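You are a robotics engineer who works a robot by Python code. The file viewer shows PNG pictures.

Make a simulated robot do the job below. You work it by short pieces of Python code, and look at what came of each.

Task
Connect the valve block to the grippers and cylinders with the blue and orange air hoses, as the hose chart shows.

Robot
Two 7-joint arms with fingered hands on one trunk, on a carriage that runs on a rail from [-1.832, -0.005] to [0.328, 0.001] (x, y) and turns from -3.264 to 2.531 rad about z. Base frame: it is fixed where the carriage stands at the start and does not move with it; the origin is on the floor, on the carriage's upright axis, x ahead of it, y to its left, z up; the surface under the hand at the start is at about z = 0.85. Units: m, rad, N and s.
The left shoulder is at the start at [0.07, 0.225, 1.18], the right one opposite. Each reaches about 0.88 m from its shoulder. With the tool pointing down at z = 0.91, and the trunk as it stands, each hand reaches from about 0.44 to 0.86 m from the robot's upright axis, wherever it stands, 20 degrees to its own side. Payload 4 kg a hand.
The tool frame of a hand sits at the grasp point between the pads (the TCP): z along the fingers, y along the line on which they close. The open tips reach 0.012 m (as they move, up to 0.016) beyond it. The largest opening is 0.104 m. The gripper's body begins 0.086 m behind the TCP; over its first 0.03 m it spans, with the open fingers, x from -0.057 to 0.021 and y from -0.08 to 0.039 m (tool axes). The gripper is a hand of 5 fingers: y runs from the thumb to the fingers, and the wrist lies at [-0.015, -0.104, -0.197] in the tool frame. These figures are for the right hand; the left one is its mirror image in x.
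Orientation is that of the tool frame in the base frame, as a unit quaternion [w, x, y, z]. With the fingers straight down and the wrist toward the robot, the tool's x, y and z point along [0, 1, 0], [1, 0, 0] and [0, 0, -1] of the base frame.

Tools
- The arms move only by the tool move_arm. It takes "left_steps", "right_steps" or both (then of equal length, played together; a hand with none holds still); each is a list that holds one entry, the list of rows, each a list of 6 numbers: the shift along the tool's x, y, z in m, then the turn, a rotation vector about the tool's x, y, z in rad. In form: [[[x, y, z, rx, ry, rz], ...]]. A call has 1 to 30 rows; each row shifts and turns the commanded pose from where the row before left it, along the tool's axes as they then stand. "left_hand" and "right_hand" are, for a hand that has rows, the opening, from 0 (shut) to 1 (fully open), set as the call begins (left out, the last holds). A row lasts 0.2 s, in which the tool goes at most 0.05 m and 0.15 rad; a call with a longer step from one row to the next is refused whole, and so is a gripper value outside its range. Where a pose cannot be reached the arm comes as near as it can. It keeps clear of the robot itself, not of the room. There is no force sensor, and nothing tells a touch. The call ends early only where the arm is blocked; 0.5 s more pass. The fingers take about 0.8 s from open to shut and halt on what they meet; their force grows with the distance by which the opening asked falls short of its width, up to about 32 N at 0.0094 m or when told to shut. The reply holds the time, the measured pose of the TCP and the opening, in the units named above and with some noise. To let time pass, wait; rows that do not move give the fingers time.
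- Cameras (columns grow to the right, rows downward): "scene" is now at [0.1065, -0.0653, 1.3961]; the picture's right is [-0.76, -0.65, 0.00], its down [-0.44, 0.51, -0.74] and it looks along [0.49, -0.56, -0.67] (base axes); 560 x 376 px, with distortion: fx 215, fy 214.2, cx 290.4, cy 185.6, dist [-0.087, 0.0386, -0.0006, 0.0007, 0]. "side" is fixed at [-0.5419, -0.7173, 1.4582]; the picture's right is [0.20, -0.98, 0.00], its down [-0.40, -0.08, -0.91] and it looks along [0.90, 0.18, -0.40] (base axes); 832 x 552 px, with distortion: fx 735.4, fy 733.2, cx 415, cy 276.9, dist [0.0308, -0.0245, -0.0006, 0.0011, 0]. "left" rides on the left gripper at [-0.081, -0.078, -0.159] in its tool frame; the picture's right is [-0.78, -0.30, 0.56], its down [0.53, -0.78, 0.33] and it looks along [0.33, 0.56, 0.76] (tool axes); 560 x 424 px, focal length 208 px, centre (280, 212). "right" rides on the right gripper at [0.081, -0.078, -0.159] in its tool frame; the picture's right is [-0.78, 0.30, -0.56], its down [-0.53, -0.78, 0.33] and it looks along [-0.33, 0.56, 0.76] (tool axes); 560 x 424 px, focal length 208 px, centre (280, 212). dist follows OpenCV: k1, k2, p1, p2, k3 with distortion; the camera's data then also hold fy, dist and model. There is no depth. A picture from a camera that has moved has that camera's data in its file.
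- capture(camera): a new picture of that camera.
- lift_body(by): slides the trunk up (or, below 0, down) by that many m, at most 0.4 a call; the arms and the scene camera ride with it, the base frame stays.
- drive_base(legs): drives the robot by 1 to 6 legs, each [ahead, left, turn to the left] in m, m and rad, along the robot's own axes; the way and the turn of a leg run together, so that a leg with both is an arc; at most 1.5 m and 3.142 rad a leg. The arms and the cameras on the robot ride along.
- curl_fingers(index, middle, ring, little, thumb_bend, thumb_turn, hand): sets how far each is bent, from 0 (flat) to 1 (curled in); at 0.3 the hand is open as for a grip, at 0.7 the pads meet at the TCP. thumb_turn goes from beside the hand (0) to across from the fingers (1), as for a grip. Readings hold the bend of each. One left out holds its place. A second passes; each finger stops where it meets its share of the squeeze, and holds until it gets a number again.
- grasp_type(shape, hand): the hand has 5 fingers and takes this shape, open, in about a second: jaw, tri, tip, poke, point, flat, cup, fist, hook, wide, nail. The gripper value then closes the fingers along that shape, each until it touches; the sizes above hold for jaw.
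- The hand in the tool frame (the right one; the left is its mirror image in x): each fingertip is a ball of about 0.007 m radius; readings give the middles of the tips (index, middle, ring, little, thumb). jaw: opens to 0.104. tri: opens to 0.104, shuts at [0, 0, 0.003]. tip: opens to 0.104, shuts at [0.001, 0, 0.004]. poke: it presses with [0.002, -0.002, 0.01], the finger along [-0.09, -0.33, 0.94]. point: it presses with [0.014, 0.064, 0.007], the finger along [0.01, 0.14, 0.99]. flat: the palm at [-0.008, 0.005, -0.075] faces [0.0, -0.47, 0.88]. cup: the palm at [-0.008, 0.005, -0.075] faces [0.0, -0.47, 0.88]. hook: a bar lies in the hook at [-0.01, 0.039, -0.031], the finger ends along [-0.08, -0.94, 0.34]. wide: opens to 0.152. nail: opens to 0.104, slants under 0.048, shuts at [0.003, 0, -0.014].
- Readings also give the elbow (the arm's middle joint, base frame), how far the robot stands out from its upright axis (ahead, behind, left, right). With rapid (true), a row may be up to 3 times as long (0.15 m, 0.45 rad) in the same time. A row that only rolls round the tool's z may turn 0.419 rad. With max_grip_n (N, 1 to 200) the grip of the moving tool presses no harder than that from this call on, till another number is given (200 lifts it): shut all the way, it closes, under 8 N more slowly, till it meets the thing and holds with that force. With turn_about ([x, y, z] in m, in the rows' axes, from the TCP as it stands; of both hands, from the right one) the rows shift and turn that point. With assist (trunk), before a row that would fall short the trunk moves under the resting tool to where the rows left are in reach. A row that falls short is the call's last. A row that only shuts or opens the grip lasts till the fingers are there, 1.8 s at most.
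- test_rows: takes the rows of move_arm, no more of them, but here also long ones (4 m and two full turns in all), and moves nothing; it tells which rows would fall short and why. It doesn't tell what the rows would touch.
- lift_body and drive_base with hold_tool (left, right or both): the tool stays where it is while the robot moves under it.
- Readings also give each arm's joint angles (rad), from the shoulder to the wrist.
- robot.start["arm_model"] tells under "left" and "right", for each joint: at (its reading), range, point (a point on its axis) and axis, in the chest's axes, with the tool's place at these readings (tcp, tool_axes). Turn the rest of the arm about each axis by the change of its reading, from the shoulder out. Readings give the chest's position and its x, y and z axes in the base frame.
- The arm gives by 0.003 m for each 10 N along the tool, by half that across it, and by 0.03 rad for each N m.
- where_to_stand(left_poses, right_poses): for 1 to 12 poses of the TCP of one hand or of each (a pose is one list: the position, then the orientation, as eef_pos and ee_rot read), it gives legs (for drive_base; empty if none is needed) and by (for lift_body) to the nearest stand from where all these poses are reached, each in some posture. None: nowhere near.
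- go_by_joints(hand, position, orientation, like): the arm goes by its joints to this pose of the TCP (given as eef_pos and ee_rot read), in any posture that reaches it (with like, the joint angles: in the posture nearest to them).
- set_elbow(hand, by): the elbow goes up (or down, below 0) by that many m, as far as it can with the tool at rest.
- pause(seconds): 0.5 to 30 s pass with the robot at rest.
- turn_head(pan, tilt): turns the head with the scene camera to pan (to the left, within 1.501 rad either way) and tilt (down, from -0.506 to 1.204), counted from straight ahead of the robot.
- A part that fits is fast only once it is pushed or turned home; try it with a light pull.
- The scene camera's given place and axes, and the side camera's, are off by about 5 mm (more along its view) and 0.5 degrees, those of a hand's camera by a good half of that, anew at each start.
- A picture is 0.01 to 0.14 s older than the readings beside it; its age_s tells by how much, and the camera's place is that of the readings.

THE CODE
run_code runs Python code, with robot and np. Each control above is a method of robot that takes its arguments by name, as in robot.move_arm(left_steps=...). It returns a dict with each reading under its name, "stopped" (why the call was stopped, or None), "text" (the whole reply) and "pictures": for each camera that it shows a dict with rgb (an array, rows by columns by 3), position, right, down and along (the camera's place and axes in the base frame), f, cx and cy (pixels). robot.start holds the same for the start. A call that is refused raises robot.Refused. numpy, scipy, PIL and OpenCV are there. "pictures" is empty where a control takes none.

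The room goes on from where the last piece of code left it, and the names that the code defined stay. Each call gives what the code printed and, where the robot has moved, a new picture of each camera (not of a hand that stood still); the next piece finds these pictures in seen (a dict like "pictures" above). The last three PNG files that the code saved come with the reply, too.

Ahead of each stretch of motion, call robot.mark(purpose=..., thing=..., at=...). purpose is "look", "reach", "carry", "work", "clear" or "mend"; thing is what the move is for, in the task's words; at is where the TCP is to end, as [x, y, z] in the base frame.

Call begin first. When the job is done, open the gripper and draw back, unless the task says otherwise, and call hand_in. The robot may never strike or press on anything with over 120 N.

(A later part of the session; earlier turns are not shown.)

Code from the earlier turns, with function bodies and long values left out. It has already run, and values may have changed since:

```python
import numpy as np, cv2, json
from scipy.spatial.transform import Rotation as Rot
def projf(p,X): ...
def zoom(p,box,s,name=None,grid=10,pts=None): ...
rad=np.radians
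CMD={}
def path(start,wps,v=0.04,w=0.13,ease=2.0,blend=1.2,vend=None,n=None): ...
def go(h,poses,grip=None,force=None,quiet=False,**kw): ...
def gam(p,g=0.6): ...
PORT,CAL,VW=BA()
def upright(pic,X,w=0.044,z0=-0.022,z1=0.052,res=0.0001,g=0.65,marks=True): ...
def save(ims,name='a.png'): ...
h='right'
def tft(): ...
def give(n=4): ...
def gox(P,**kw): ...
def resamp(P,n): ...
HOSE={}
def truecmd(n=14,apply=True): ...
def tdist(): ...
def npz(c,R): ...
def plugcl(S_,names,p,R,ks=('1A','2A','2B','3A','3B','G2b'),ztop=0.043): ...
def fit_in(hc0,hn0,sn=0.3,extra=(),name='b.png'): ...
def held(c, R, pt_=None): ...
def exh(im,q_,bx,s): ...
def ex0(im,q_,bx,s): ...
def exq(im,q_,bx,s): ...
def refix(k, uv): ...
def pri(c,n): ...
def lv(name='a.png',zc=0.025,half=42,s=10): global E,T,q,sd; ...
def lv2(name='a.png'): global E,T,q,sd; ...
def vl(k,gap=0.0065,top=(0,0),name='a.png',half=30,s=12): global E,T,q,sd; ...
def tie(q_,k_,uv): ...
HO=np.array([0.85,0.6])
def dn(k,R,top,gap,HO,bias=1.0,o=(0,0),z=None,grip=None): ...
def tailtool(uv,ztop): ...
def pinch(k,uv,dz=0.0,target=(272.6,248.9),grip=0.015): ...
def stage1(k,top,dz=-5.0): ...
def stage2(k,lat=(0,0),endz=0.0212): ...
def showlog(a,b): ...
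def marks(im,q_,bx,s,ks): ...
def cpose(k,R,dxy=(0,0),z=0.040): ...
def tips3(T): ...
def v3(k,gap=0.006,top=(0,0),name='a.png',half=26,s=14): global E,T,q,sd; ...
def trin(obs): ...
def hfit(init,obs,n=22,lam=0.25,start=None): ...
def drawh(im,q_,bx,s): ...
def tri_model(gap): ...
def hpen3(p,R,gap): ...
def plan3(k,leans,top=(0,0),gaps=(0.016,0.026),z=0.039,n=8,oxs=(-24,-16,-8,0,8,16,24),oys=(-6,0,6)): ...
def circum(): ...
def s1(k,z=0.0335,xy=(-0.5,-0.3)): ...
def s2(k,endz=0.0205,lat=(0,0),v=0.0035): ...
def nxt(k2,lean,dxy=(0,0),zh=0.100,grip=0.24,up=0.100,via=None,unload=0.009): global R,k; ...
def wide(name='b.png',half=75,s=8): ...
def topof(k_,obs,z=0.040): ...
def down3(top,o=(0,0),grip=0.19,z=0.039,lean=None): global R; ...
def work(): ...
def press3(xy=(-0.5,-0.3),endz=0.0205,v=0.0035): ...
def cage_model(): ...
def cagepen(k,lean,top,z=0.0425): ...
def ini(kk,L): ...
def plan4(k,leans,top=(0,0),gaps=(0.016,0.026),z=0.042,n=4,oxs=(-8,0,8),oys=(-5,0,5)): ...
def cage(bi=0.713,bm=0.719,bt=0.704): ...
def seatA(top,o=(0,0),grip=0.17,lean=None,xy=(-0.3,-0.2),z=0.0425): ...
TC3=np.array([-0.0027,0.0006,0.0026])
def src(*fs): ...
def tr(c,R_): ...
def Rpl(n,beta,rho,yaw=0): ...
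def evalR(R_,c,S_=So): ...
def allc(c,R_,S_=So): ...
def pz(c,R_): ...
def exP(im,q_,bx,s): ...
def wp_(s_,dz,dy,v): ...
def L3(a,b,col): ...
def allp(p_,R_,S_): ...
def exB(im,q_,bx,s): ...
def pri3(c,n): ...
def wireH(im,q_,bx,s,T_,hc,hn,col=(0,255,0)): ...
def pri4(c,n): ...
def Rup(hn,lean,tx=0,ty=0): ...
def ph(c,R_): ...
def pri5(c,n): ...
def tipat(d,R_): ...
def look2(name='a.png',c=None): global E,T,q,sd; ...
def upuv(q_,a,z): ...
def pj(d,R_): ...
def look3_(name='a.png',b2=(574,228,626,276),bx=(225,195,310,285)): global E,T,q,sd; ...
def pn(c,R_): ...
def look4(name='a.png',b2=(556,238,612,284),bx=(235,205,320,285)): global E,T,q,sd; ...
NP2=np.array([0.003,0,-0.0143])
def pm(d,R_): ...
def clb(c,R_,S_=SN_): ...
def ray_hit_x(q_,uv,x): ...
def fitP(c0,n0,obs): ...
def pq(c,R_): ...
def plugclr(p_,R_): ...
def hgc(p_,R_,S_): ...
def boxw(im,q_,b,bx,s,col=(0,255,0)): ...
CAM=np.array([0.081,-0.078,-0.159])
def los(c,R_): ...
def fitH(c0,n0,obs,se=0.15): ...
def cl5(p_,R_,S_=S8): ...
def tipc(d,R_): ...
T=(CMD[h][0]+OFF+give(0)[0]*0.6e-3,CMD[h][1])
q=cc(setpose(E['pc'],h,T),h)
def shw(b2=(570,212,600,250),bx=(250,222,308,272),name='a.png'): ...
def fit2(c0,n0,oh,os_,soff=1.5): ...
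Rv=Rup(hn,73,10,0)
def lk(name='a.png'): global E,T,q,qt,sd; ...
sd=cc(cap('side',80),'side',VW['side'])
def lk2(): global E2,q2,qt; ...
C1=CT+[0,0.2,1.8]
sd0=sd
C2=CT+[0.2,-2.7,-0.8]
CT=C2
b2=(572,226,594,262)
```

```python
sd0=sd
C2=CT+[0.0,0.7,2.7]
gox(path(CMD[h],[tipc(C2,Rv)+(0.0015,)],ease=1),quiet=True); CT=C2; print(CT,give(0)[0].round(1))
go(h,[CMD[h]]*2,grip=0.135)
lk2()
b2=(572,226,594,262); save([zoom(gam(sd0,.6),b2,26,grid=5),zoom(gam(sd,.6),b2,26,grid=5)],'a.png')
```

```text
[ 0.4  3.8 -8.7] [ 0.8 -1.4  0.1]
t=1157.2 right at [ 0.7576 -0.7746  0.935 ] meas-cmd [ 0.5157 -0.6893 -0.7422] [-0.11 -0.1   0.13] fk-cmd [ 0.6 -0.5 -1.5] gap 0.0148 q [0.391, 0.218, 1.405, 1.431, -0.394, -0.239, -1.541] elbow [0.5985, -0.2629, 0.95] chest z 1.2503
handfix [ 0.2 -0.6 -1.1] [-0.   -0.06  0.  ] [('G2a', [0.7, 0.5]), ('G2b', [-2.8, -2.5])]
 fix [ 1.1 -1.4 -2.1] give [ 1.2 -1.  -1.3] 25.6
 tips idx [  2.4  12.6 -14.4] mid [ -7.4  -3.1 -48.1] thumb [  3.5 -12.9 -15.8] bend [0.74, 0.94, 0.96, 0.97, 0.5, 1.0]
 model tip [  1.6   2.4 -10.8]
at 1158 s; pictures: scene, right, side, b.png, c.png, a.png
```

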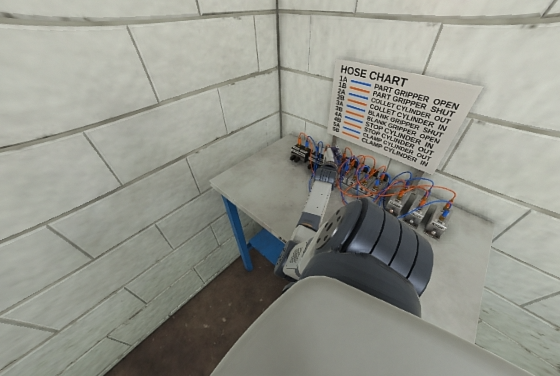

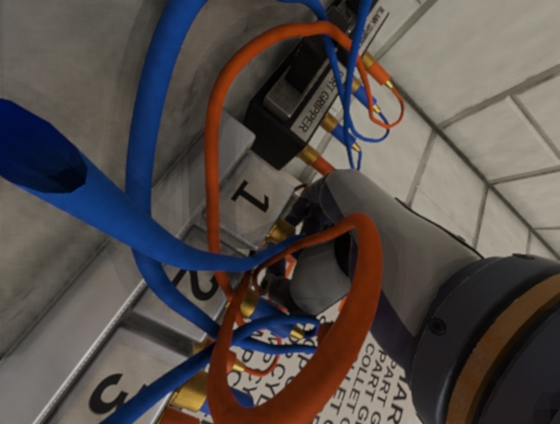

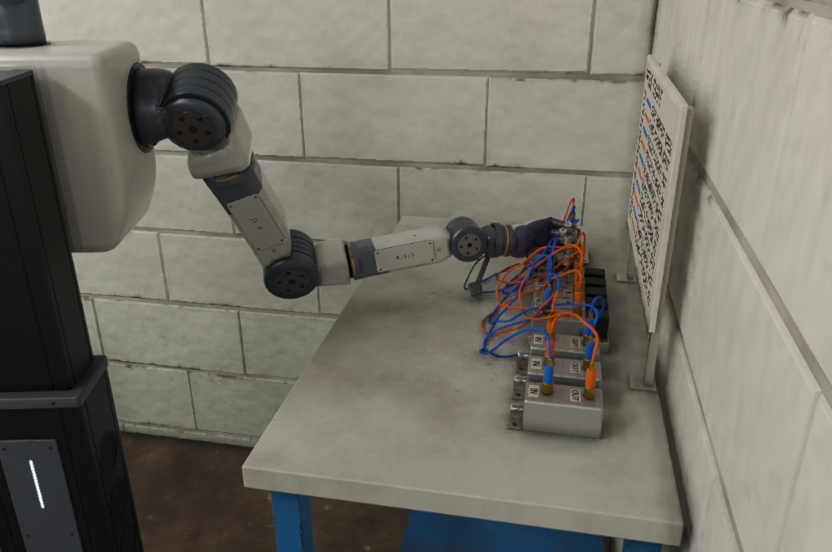

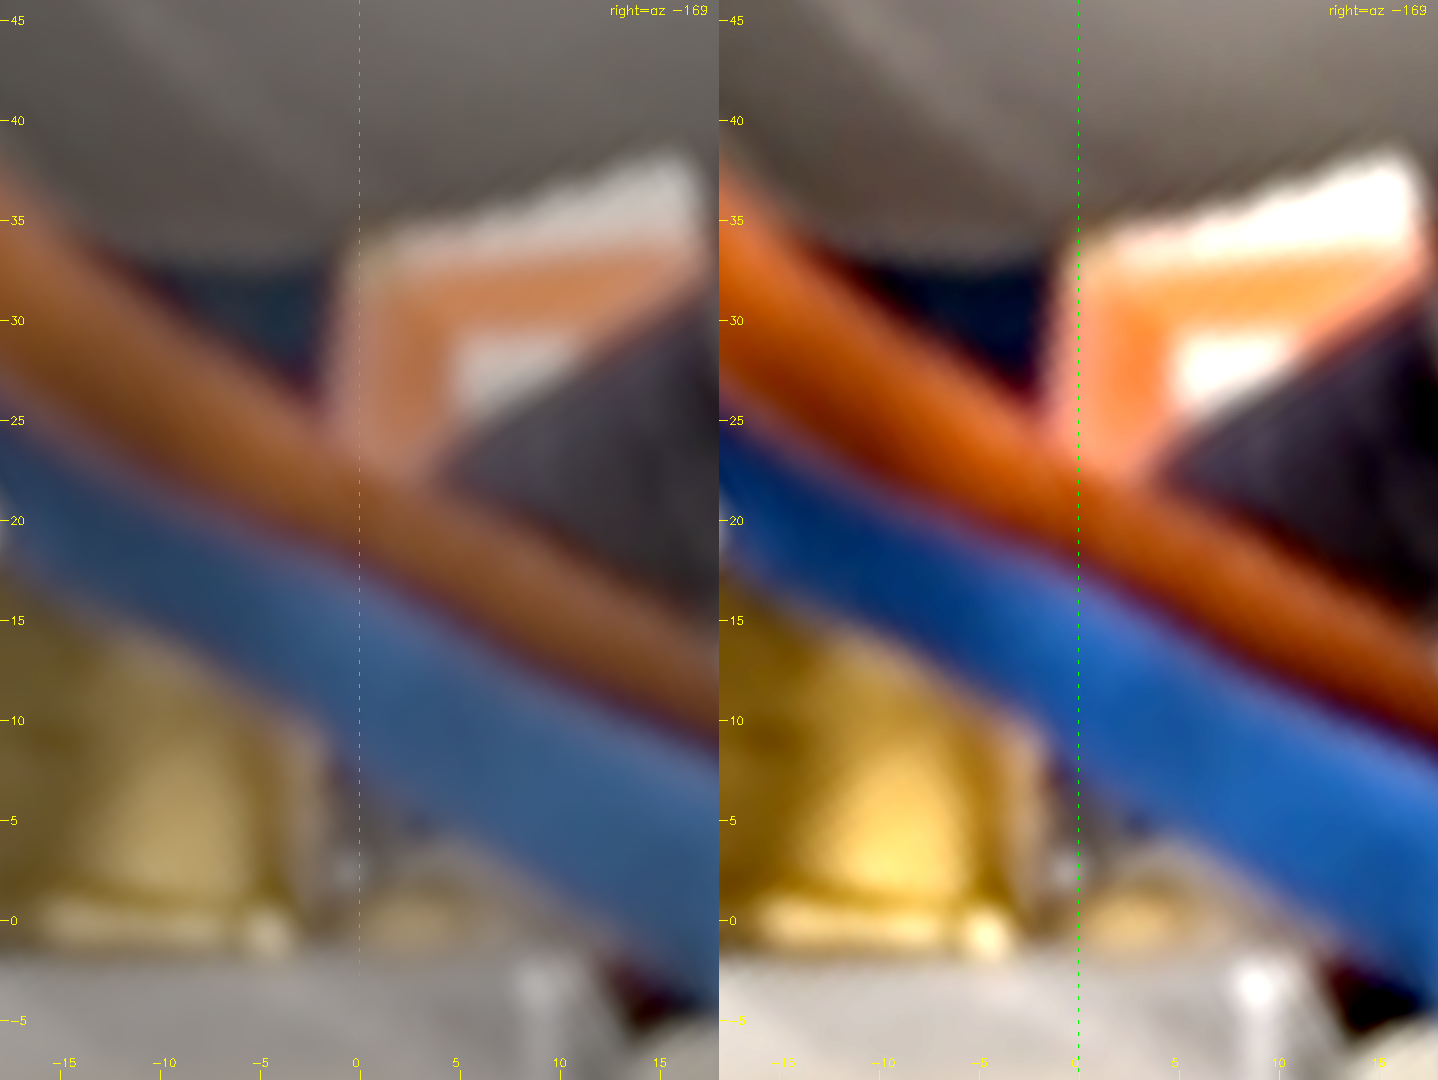

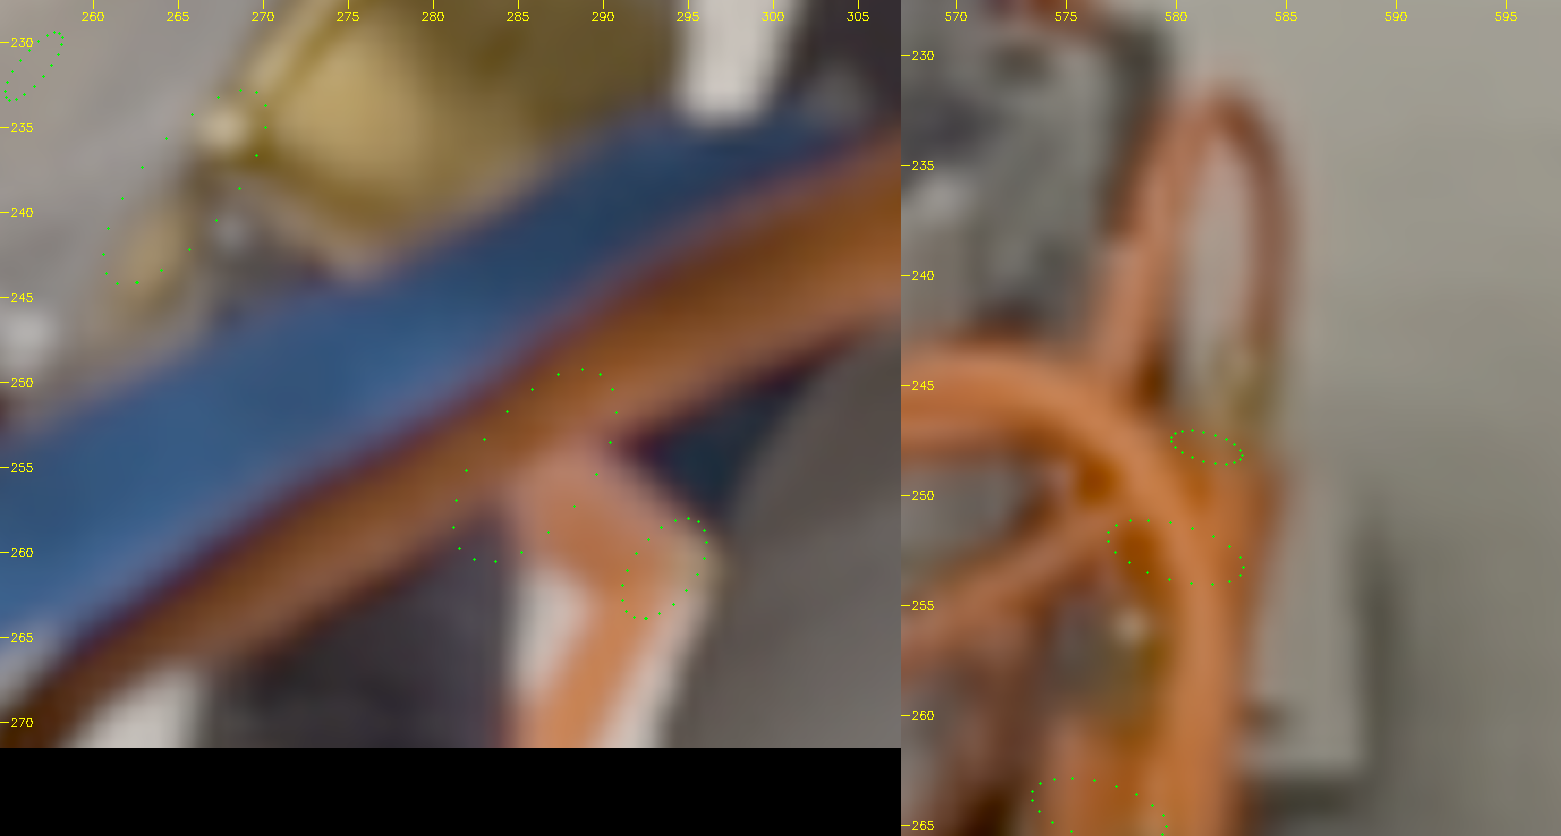

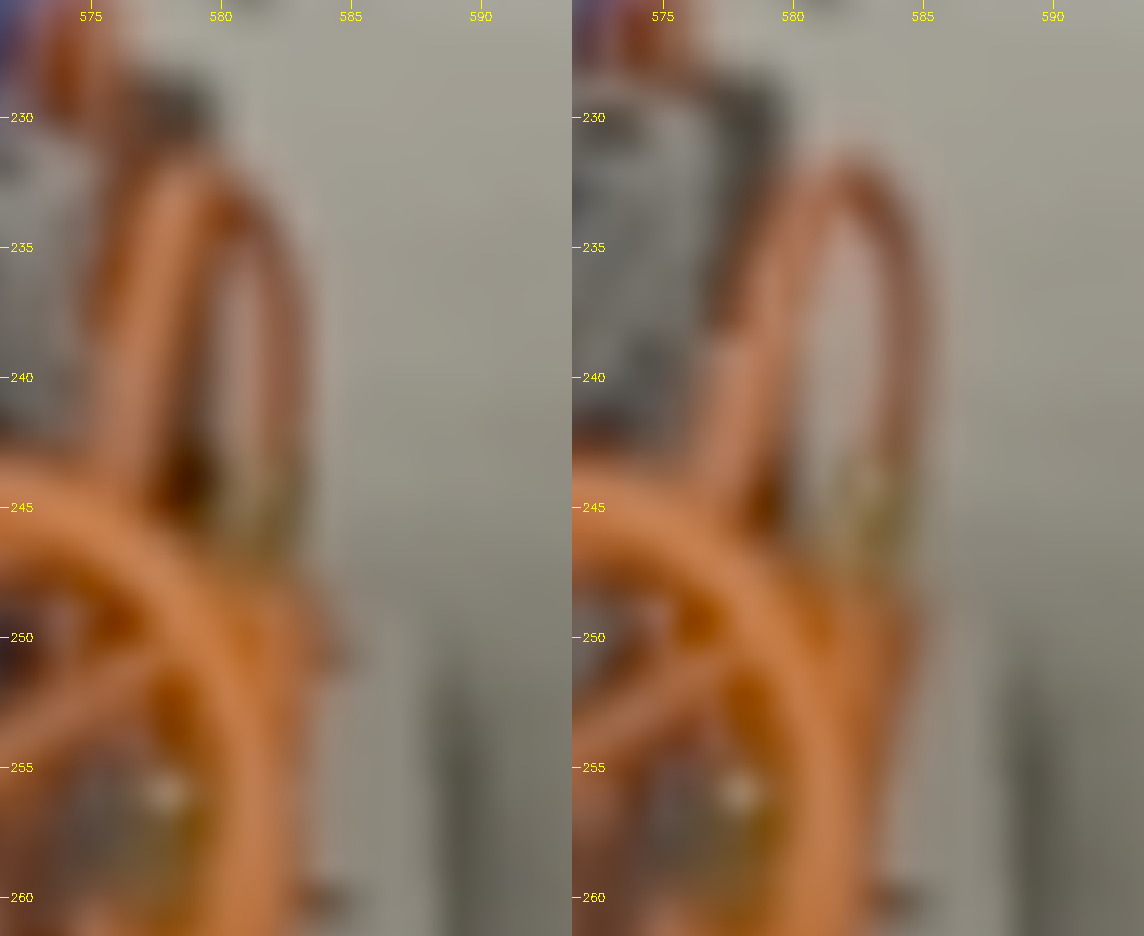

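```python
sd0=sd; p0,R0=CMD[h]
robot.mark(purpose='clear',thing='orange hose plug in port 1B',at=[float(x) for x in p0+[0.006,0.016,0.048]])
P=path(CMD[h],[(p0+[0.002,0.0025,0.0015],R0,0.002),(p0+[0.0028,0.0045,0.014],R0,0.004)],ease=1)
gox(P); pW=p0
lk()
b2=(568,222,594,262); save([zoom(gam(sd0,.6),b2,22,grid=5),zoom(gam(sd,.6),b2,22,grid=5)],'b.png')
```

```text
t=1159.9 right at [ 0.76   -0.7708  0.9479] meas-cmd [ 0.1157 -1.3893 -1.8422] [-0.11 -0.1   0.13] fk-cmd [-0.9 -1.3 -1.5] gap 0.0139 q [0.398, 0.211, 1.388, 1.473, -0.4, -0.274, -1.545] elbow [0.5975, -0.2591, 0.9504] chest z 1.2503
handfix [ 1.4 -0.3 -1. ] [-0.   -0.07 -0.03] [('G1b', [-0.0, 0.2]), ('G2a', [0.5, 0.1]), ('G2b', [-0.9, -0.9])]
 fix [ 1.6 -1.7 -2.5] give [ 0.2 -1.7 -1.9] 29.2
 tips idx [  2.9  14.4 -12.3] mid [ -8.9  -3.5 -46.8] thumb [  2.6 -14.6 -15.5] bend [0.73, 0.93, 0.95, 0.96, 0.5, 1.0]
at 1160 s; pictures: scene, right, side, a.png, b.png
```

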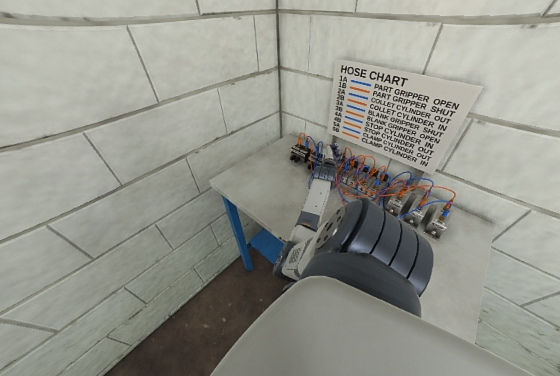

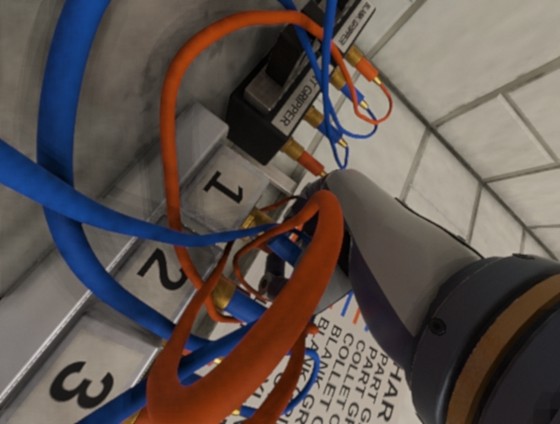

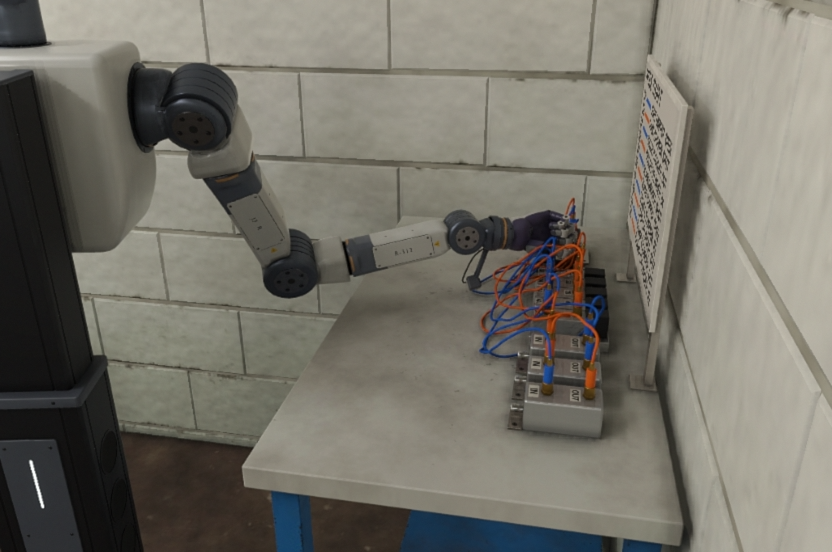

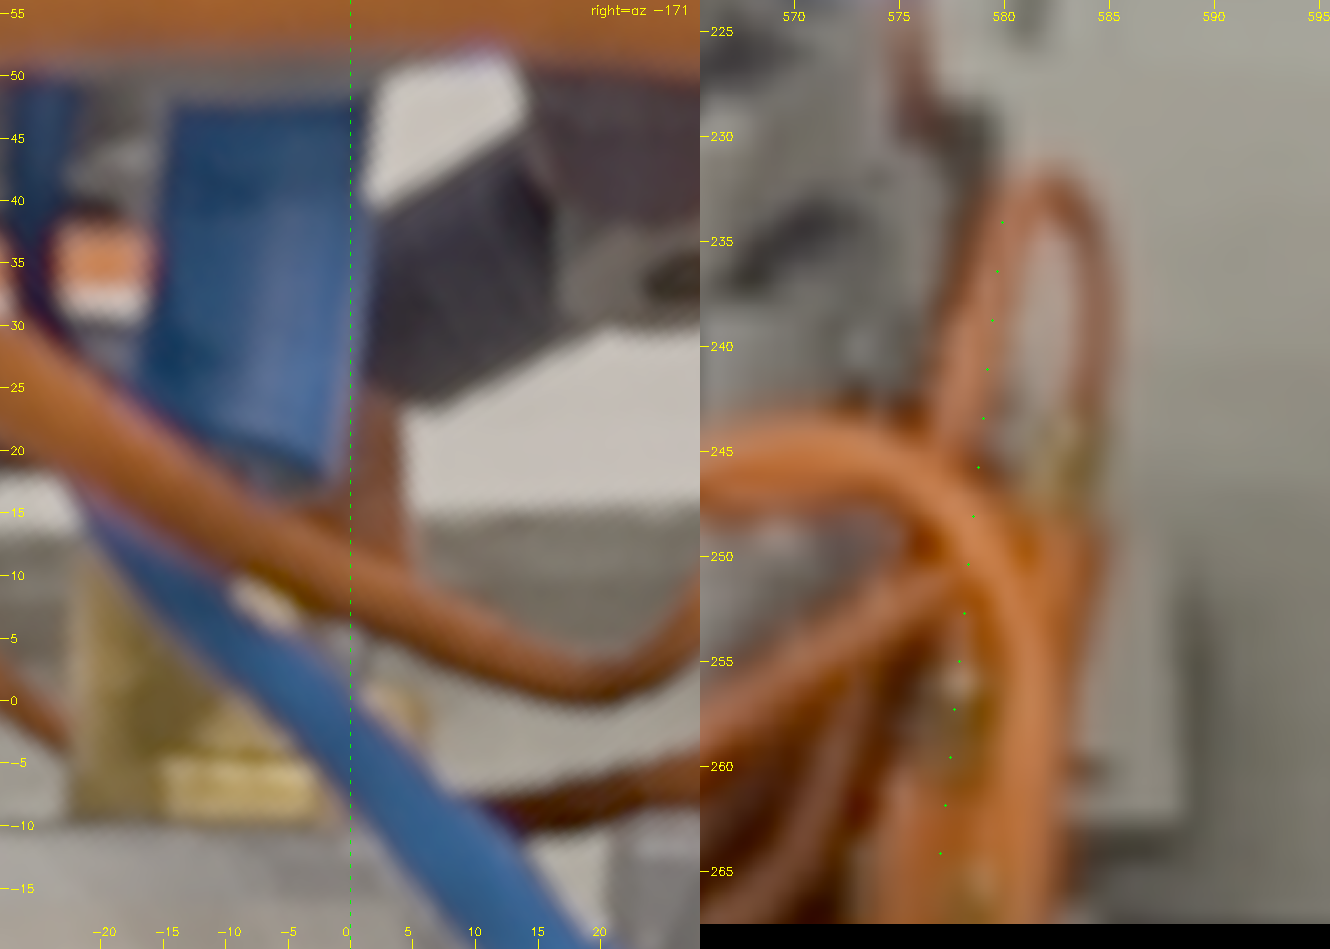

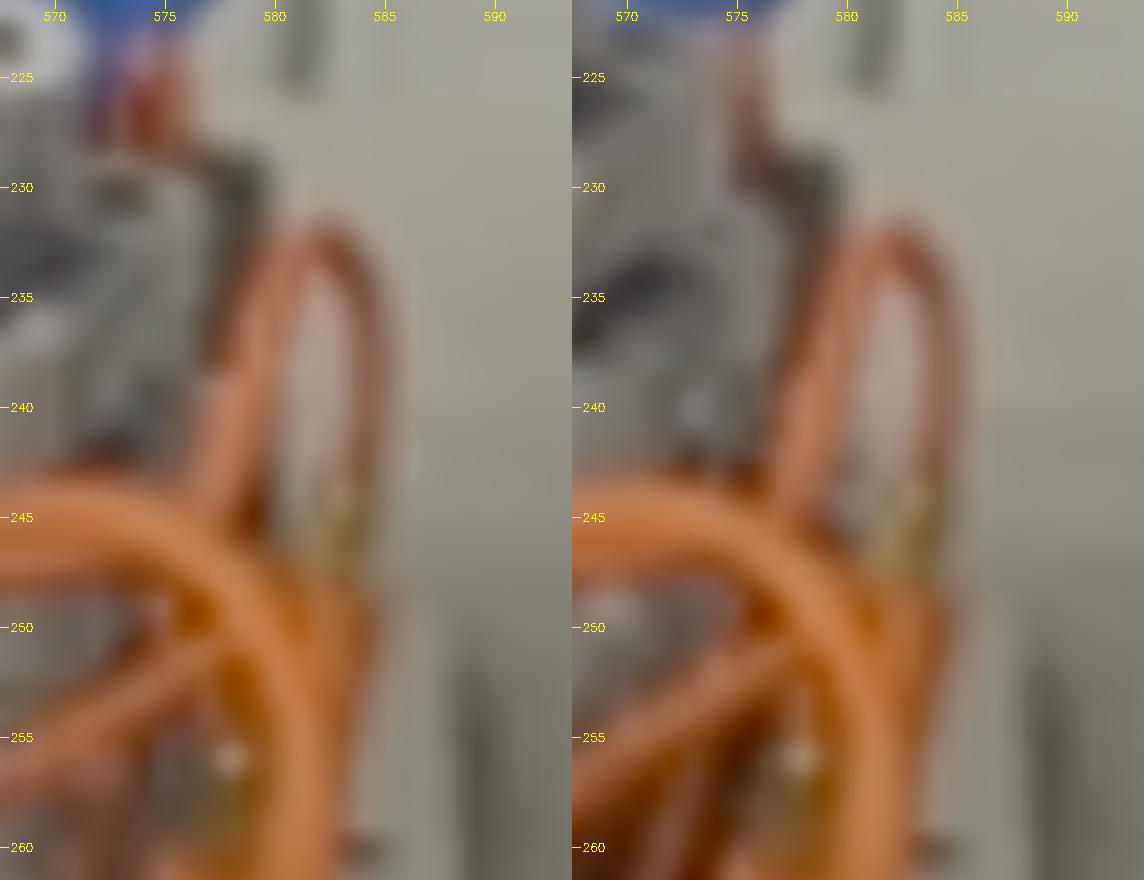

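```python
sd0=sd; R1=Rot.from_rotvec(R0[:,1]*0).as_matrix()@R0
c0=pW+R0@NP2
def pitched(R_,a): 
    ax_=np.cross([0,0,1.],[np.cos(rad(73)),np.sin(rad(73)),0]); return Rot.from_rotvec(-ax_*rad(a)).as_matrix()@R_
print((pitched(R0,3)@CAM-R0@CAM).round(4))
def atc(d,R_): return (c0+np.array(d)*1e-3-R_@NP2,R_)
P=path(CMD[h],[atc((4.0,11,26),pitched(R0,1))+(0.005,),atc((4.5,17,49),pitched(R0,3))+(0.008,)],ease=1)
print([cl5(*p_)[0] for p_ in P])
gox(P)
lk()
ims=[upright(q,PORT[kk],w=0.036,z0=-0.022,z1=0.046,res=0.00011,g=0.5) for kk in ('1A','1B','2A','2B','3A','3B')]; save(ims,'b.png')
```

```text
[0.0009 0.0029 0.0087]
[(1.4, '1A', 'mid'), (2.8, '1A', 'thumb'), (3.9, '1A', 'thumb'), (7.4, '1A', 'thumb'), (12.9, '1A', 'thumb'), (19.4, '1A', 'thumb'), (22.2, '1A', 'thumb')]
t=1161.6 right at [ 0.7616 -0.756   0.9843] meas-cmd [0.0386 0.9854 0.3187] [-0.01  0.04  0.17] fk-cmd [-0.4 -0.8 -0.5] gap 0.0136 q [0.415, 0.206, 1.34, 1.606, -0.377, -0.459, -1.552] elbow [0.6014, -0.2566, 0.9515] chest z 1.2503
handfix [ 0.3  0.  -0.4] [0.05 0.41 0.01] [('G1a', [-1.2, -1.0]), ('G1b', [0.8, 0.5]), ('G2b', [-1.2, -1.1]), ('2A', [0.6, 0.4])]
 fix [ 0.6 -0.3 -0.6] give [ 0.4 -0.3 -0.3] 28.1
 tips idx [  3.2  13.4 -13.4] mid [ -9.   -4.  -46.8] thumb [  2.6 -14.6 -15.5] bend [0.73, 0.93, 0.95, 0.96, 0.5, 1.0]
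at 1162 s; pictures: scene, right, side, a.png, b.png
```

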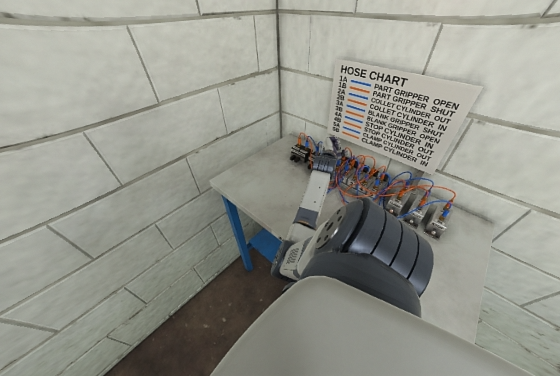

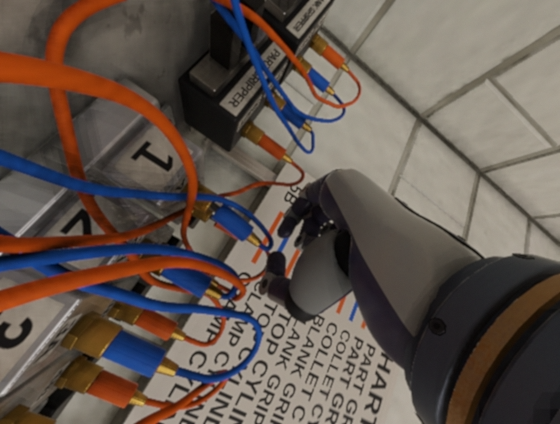

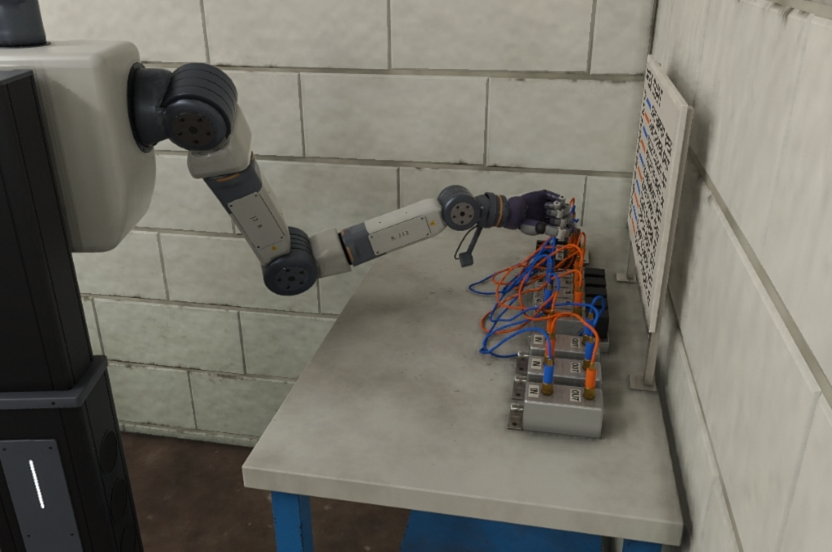

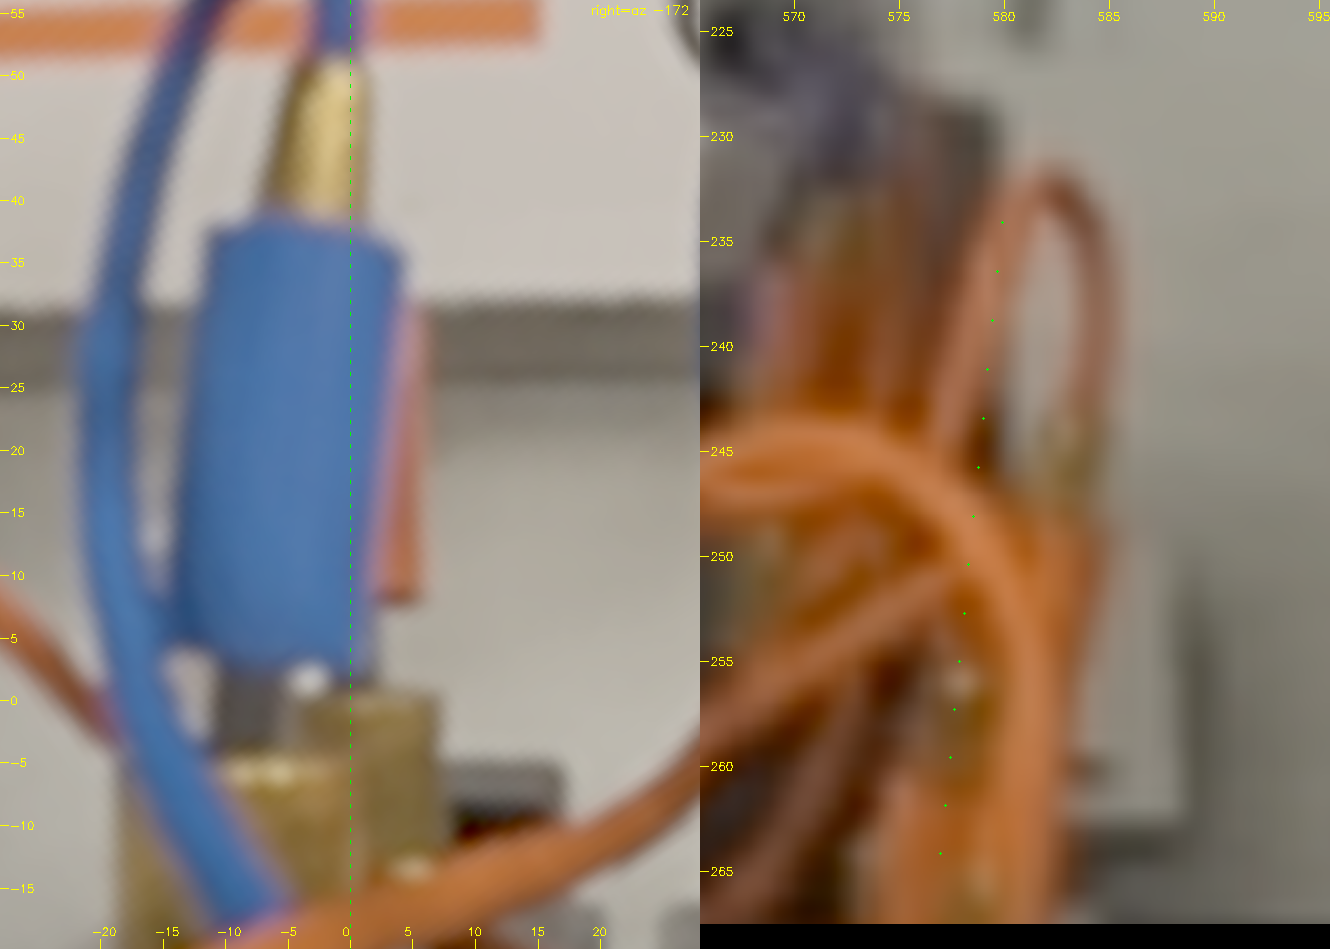

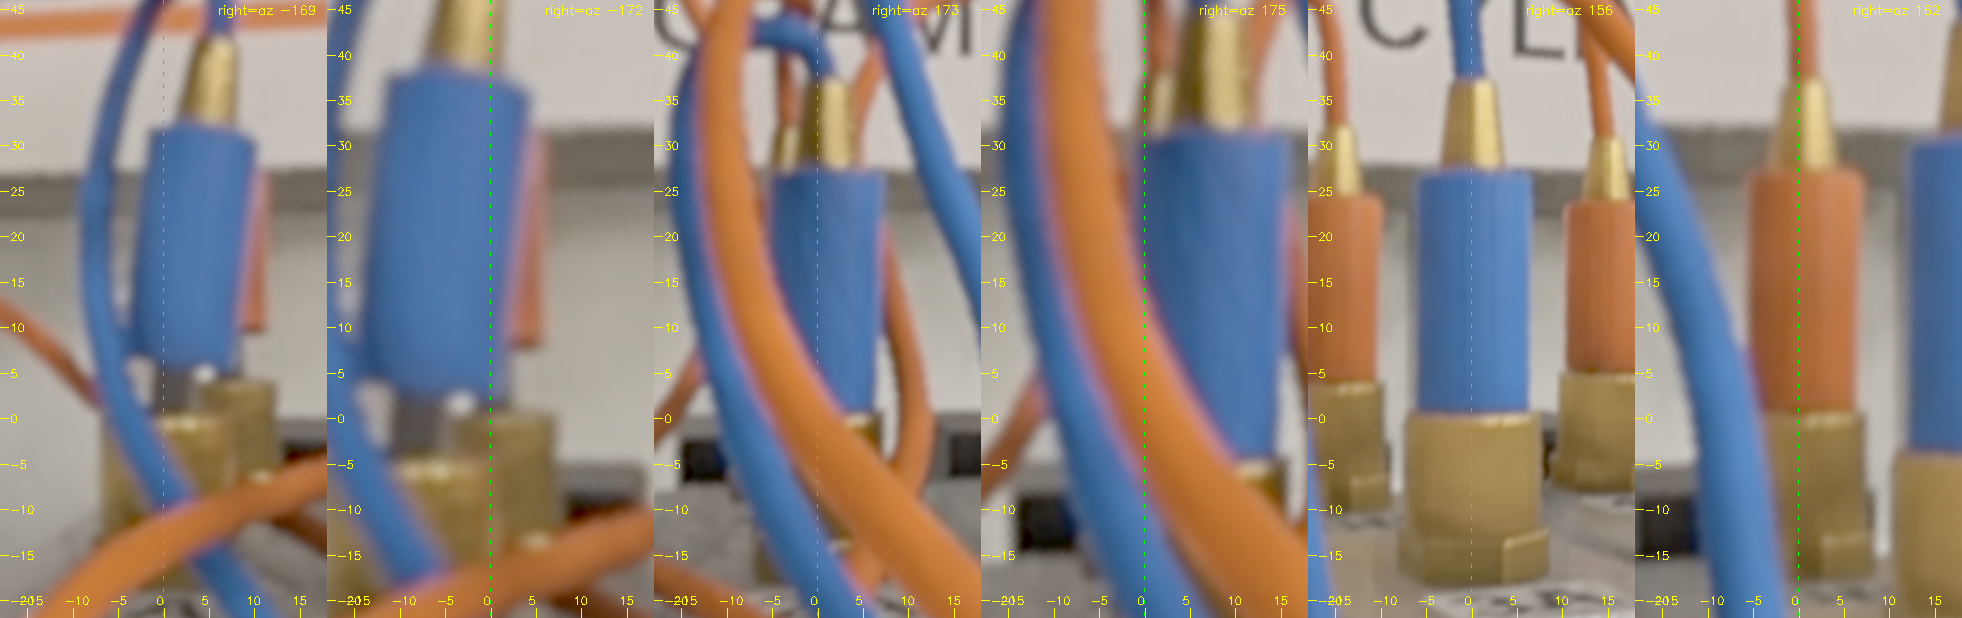

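```python
qL=q; sdL=sd; TL=T
ks=[kk for kk in ('G2b','G2a','G1b','G1a','4A','4B','5B') if (lambda uv:0<uv[0]<560 and 0<uv[1]<424)(projf(q,PORT[kk]+[0,0,0.01])[0])]; print(ks)
save([upright(q,PORT[kk],w=0.036,z0=-0.022,z1=0.046,res=0.00011,g=0.5) for kk in ks],'a.png')
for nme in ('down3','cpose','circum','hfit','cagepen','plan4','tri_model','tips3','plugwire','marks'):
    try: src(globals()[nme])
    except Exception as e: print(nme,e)
print(TC3,HO,list(HOSE))
```

```text
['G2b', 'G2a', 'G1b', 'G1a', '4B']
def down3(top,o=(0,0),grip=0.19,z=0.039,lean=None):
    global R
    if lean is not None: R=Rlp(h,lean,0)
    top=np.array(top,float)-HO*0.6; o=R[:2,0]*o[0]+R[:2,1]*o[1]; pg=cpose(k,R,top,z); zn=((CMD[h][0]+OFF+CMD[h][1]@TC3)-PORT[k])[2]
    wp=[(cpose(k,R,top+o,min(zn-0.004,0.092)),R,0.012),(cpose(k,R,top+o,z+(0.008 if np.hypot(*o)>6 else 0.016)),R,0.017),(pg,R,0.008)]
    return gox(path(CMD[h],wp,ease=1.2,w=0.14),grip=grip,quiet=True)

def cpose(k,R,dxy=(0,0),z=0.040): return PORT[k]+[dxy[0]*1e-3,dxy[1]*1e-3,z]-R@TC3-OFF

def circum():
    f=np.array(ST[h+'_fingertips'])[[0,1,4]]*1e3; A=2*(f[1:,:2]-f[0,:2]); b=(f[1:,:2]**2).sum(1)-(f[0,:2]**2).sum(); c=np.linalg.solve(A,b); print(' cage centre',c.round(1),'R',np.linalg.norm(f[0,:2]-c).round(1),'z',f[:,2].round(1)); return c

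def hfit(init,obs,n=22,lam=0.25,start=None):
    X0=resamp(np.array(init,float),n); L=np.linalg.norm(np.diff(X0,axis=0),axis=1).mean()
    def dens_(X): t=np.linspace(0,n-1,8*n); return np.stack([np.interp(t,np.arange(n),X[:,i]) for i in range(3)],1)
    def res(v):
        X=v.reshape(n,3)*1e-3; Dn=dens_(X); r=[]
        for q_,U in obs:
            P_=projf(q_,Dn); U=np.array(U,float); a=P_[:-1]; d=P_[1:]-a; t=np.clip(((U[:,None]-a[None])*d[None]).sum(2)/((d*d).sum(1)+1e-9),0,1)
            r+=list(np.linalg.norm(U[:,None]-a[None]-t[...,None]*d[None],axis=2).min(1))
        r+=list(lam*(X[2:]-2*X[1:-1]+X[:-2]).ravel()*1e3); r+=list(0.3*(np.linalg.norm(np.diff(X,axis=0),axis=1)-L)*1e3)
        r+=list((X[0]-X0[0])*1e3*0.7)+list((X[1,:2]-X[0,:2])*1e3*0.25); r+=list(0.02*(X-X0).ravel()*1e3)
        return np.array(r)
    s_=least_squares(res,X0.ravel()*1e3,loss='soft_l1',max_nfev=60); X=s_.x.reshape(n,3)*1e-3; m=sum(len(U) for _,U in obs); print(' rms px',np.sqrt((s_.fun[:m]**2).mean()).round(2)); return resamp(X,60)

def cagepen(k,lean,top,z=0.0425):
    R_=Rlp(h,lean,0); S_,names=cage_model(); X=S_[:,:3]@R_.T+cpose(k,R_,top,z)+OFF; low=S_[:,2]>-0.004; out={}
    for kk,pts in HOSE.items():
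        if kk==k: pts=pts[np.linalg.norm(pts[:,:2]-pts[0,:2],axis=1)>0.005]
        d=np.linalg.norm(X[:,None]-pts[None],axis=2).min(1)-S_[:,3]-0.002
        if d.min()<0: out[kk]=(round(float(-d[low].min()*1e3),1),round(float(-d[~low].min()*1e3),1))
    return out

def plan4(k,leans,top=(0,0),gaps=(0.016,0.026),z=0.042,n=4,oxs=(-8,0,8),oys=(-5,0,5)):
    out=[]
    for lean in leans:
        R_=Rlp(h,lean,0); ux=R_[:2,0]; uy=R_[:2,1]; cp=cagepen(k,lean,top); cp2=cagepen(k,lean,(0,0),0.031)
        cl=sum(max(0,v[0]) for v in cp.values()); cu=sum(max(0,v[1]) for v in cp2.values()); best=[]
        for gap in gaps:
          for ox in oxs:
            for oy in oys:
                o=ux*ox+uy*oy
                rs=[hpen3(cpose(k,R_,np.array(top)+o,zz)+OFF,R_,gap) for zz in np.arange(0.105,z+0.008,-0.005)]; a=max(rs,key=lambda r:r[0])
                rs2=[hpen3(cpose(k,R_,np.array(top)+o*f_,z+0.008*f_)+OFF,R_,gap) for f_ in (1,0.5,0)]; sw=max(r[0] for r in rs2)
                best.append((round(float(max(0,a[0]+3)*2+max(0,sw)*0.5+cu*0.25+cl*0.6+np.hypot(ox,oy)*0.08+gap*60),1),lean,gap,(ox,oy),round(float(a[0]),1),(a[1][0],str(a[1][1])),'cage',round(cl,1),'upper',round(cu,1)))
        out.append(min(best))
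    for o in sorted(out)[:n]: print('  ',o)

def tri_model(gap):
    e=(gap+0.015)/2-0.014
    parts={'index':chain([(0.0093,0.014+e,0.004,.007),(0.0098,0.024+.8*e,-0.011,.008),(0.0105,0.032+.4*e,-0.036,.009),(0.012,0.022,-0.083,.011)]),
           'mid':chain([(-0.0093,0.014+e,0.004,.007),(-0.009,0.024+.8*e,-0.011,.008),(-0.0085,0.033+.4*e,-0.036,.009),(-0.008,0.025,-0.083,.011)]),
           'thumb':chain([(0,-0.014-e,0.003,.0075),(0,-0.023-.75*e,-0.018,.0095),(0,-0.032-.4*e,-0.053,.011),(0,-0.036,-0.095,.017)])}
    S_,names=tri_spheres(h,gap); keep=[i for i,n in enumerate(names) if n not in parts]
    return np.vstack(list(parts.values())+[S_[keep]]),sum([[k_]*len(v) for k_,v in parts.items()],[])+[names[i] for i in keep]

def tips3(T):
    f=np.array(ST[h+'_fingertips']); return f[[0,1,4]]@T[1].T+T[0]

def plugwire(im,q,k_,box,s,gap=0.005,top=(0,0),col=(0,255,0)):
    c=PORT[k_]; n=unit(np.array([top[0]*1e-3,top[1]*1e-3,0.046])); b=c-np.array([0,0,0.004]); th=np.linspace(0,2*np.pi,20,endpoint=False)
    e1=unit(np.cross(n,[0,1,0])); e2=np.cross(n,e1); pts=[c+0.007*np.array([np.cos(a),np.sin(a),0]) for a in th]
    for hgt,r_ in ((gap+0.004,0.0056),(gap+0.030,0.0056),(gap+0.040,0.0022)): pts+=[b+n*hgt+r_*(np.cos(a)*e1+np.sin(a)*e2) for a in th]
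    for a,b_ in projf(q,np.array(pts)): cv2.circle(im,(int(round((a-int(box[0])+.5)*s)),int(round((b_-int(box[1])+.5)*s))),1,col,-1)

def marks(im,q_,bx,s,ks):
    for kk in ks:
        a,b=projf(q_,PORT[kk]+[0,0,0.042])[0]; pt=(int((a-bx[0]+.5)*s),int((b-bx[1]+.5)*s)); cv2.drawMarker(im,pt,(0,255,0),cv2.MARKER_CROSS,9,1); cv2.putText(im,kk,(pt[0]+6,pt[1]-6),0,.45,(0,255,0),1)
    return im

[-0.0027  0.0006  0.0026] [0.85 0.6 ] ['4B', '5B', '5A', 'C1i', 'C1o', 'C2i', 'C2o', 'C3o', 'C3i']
at 1162 s; pictures: a.png
```

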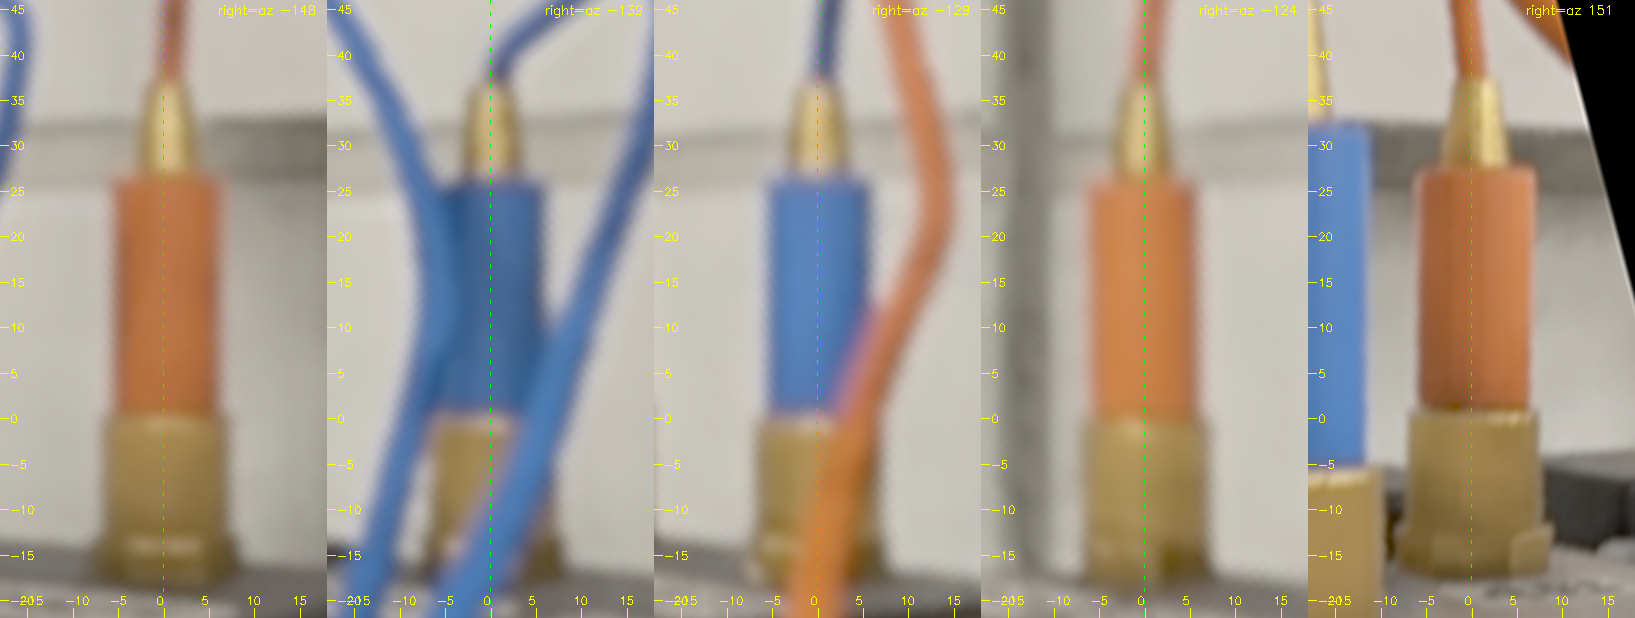

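```python
i1=zoom(gam(qL,.5),(150,160,300,320),7,grid=10); i2=zoom(gam(sdL,.6),(520,220,600,290),14,grid=5)
save([i1,i2],'a.png'); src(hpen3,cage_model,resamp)
```

```text
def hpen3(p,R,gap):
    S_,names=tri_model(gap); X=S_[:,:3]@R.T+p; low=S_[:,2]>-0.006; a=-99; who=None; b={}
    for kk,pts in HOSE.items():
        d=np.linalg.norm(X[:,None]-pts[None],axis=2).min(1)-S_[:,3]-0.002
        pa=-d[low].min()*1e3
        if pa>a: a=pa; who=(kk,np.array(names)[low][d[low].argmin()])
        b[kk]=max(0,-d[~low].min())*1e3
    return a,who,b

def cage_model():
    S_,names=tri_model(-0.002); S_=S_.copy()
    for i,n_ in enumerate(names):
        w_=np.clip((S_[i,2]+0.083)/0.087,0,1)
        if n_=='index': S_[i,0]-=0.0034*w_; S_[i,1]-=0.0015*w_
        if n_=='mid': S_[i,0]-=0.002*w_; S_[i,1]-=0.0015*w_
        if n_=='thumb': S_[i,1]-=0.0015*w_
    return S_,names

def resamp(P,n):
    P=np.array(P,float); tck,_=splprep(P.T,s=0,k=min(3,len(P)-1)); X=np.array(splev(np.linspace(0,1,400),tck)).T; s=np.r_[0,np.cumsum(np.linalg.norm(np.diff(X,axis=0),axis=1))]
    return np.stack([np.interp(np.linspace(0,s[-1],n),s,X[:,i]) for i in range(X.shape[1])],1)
at 1162 s; pictures: none, as the robot has not moved
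```

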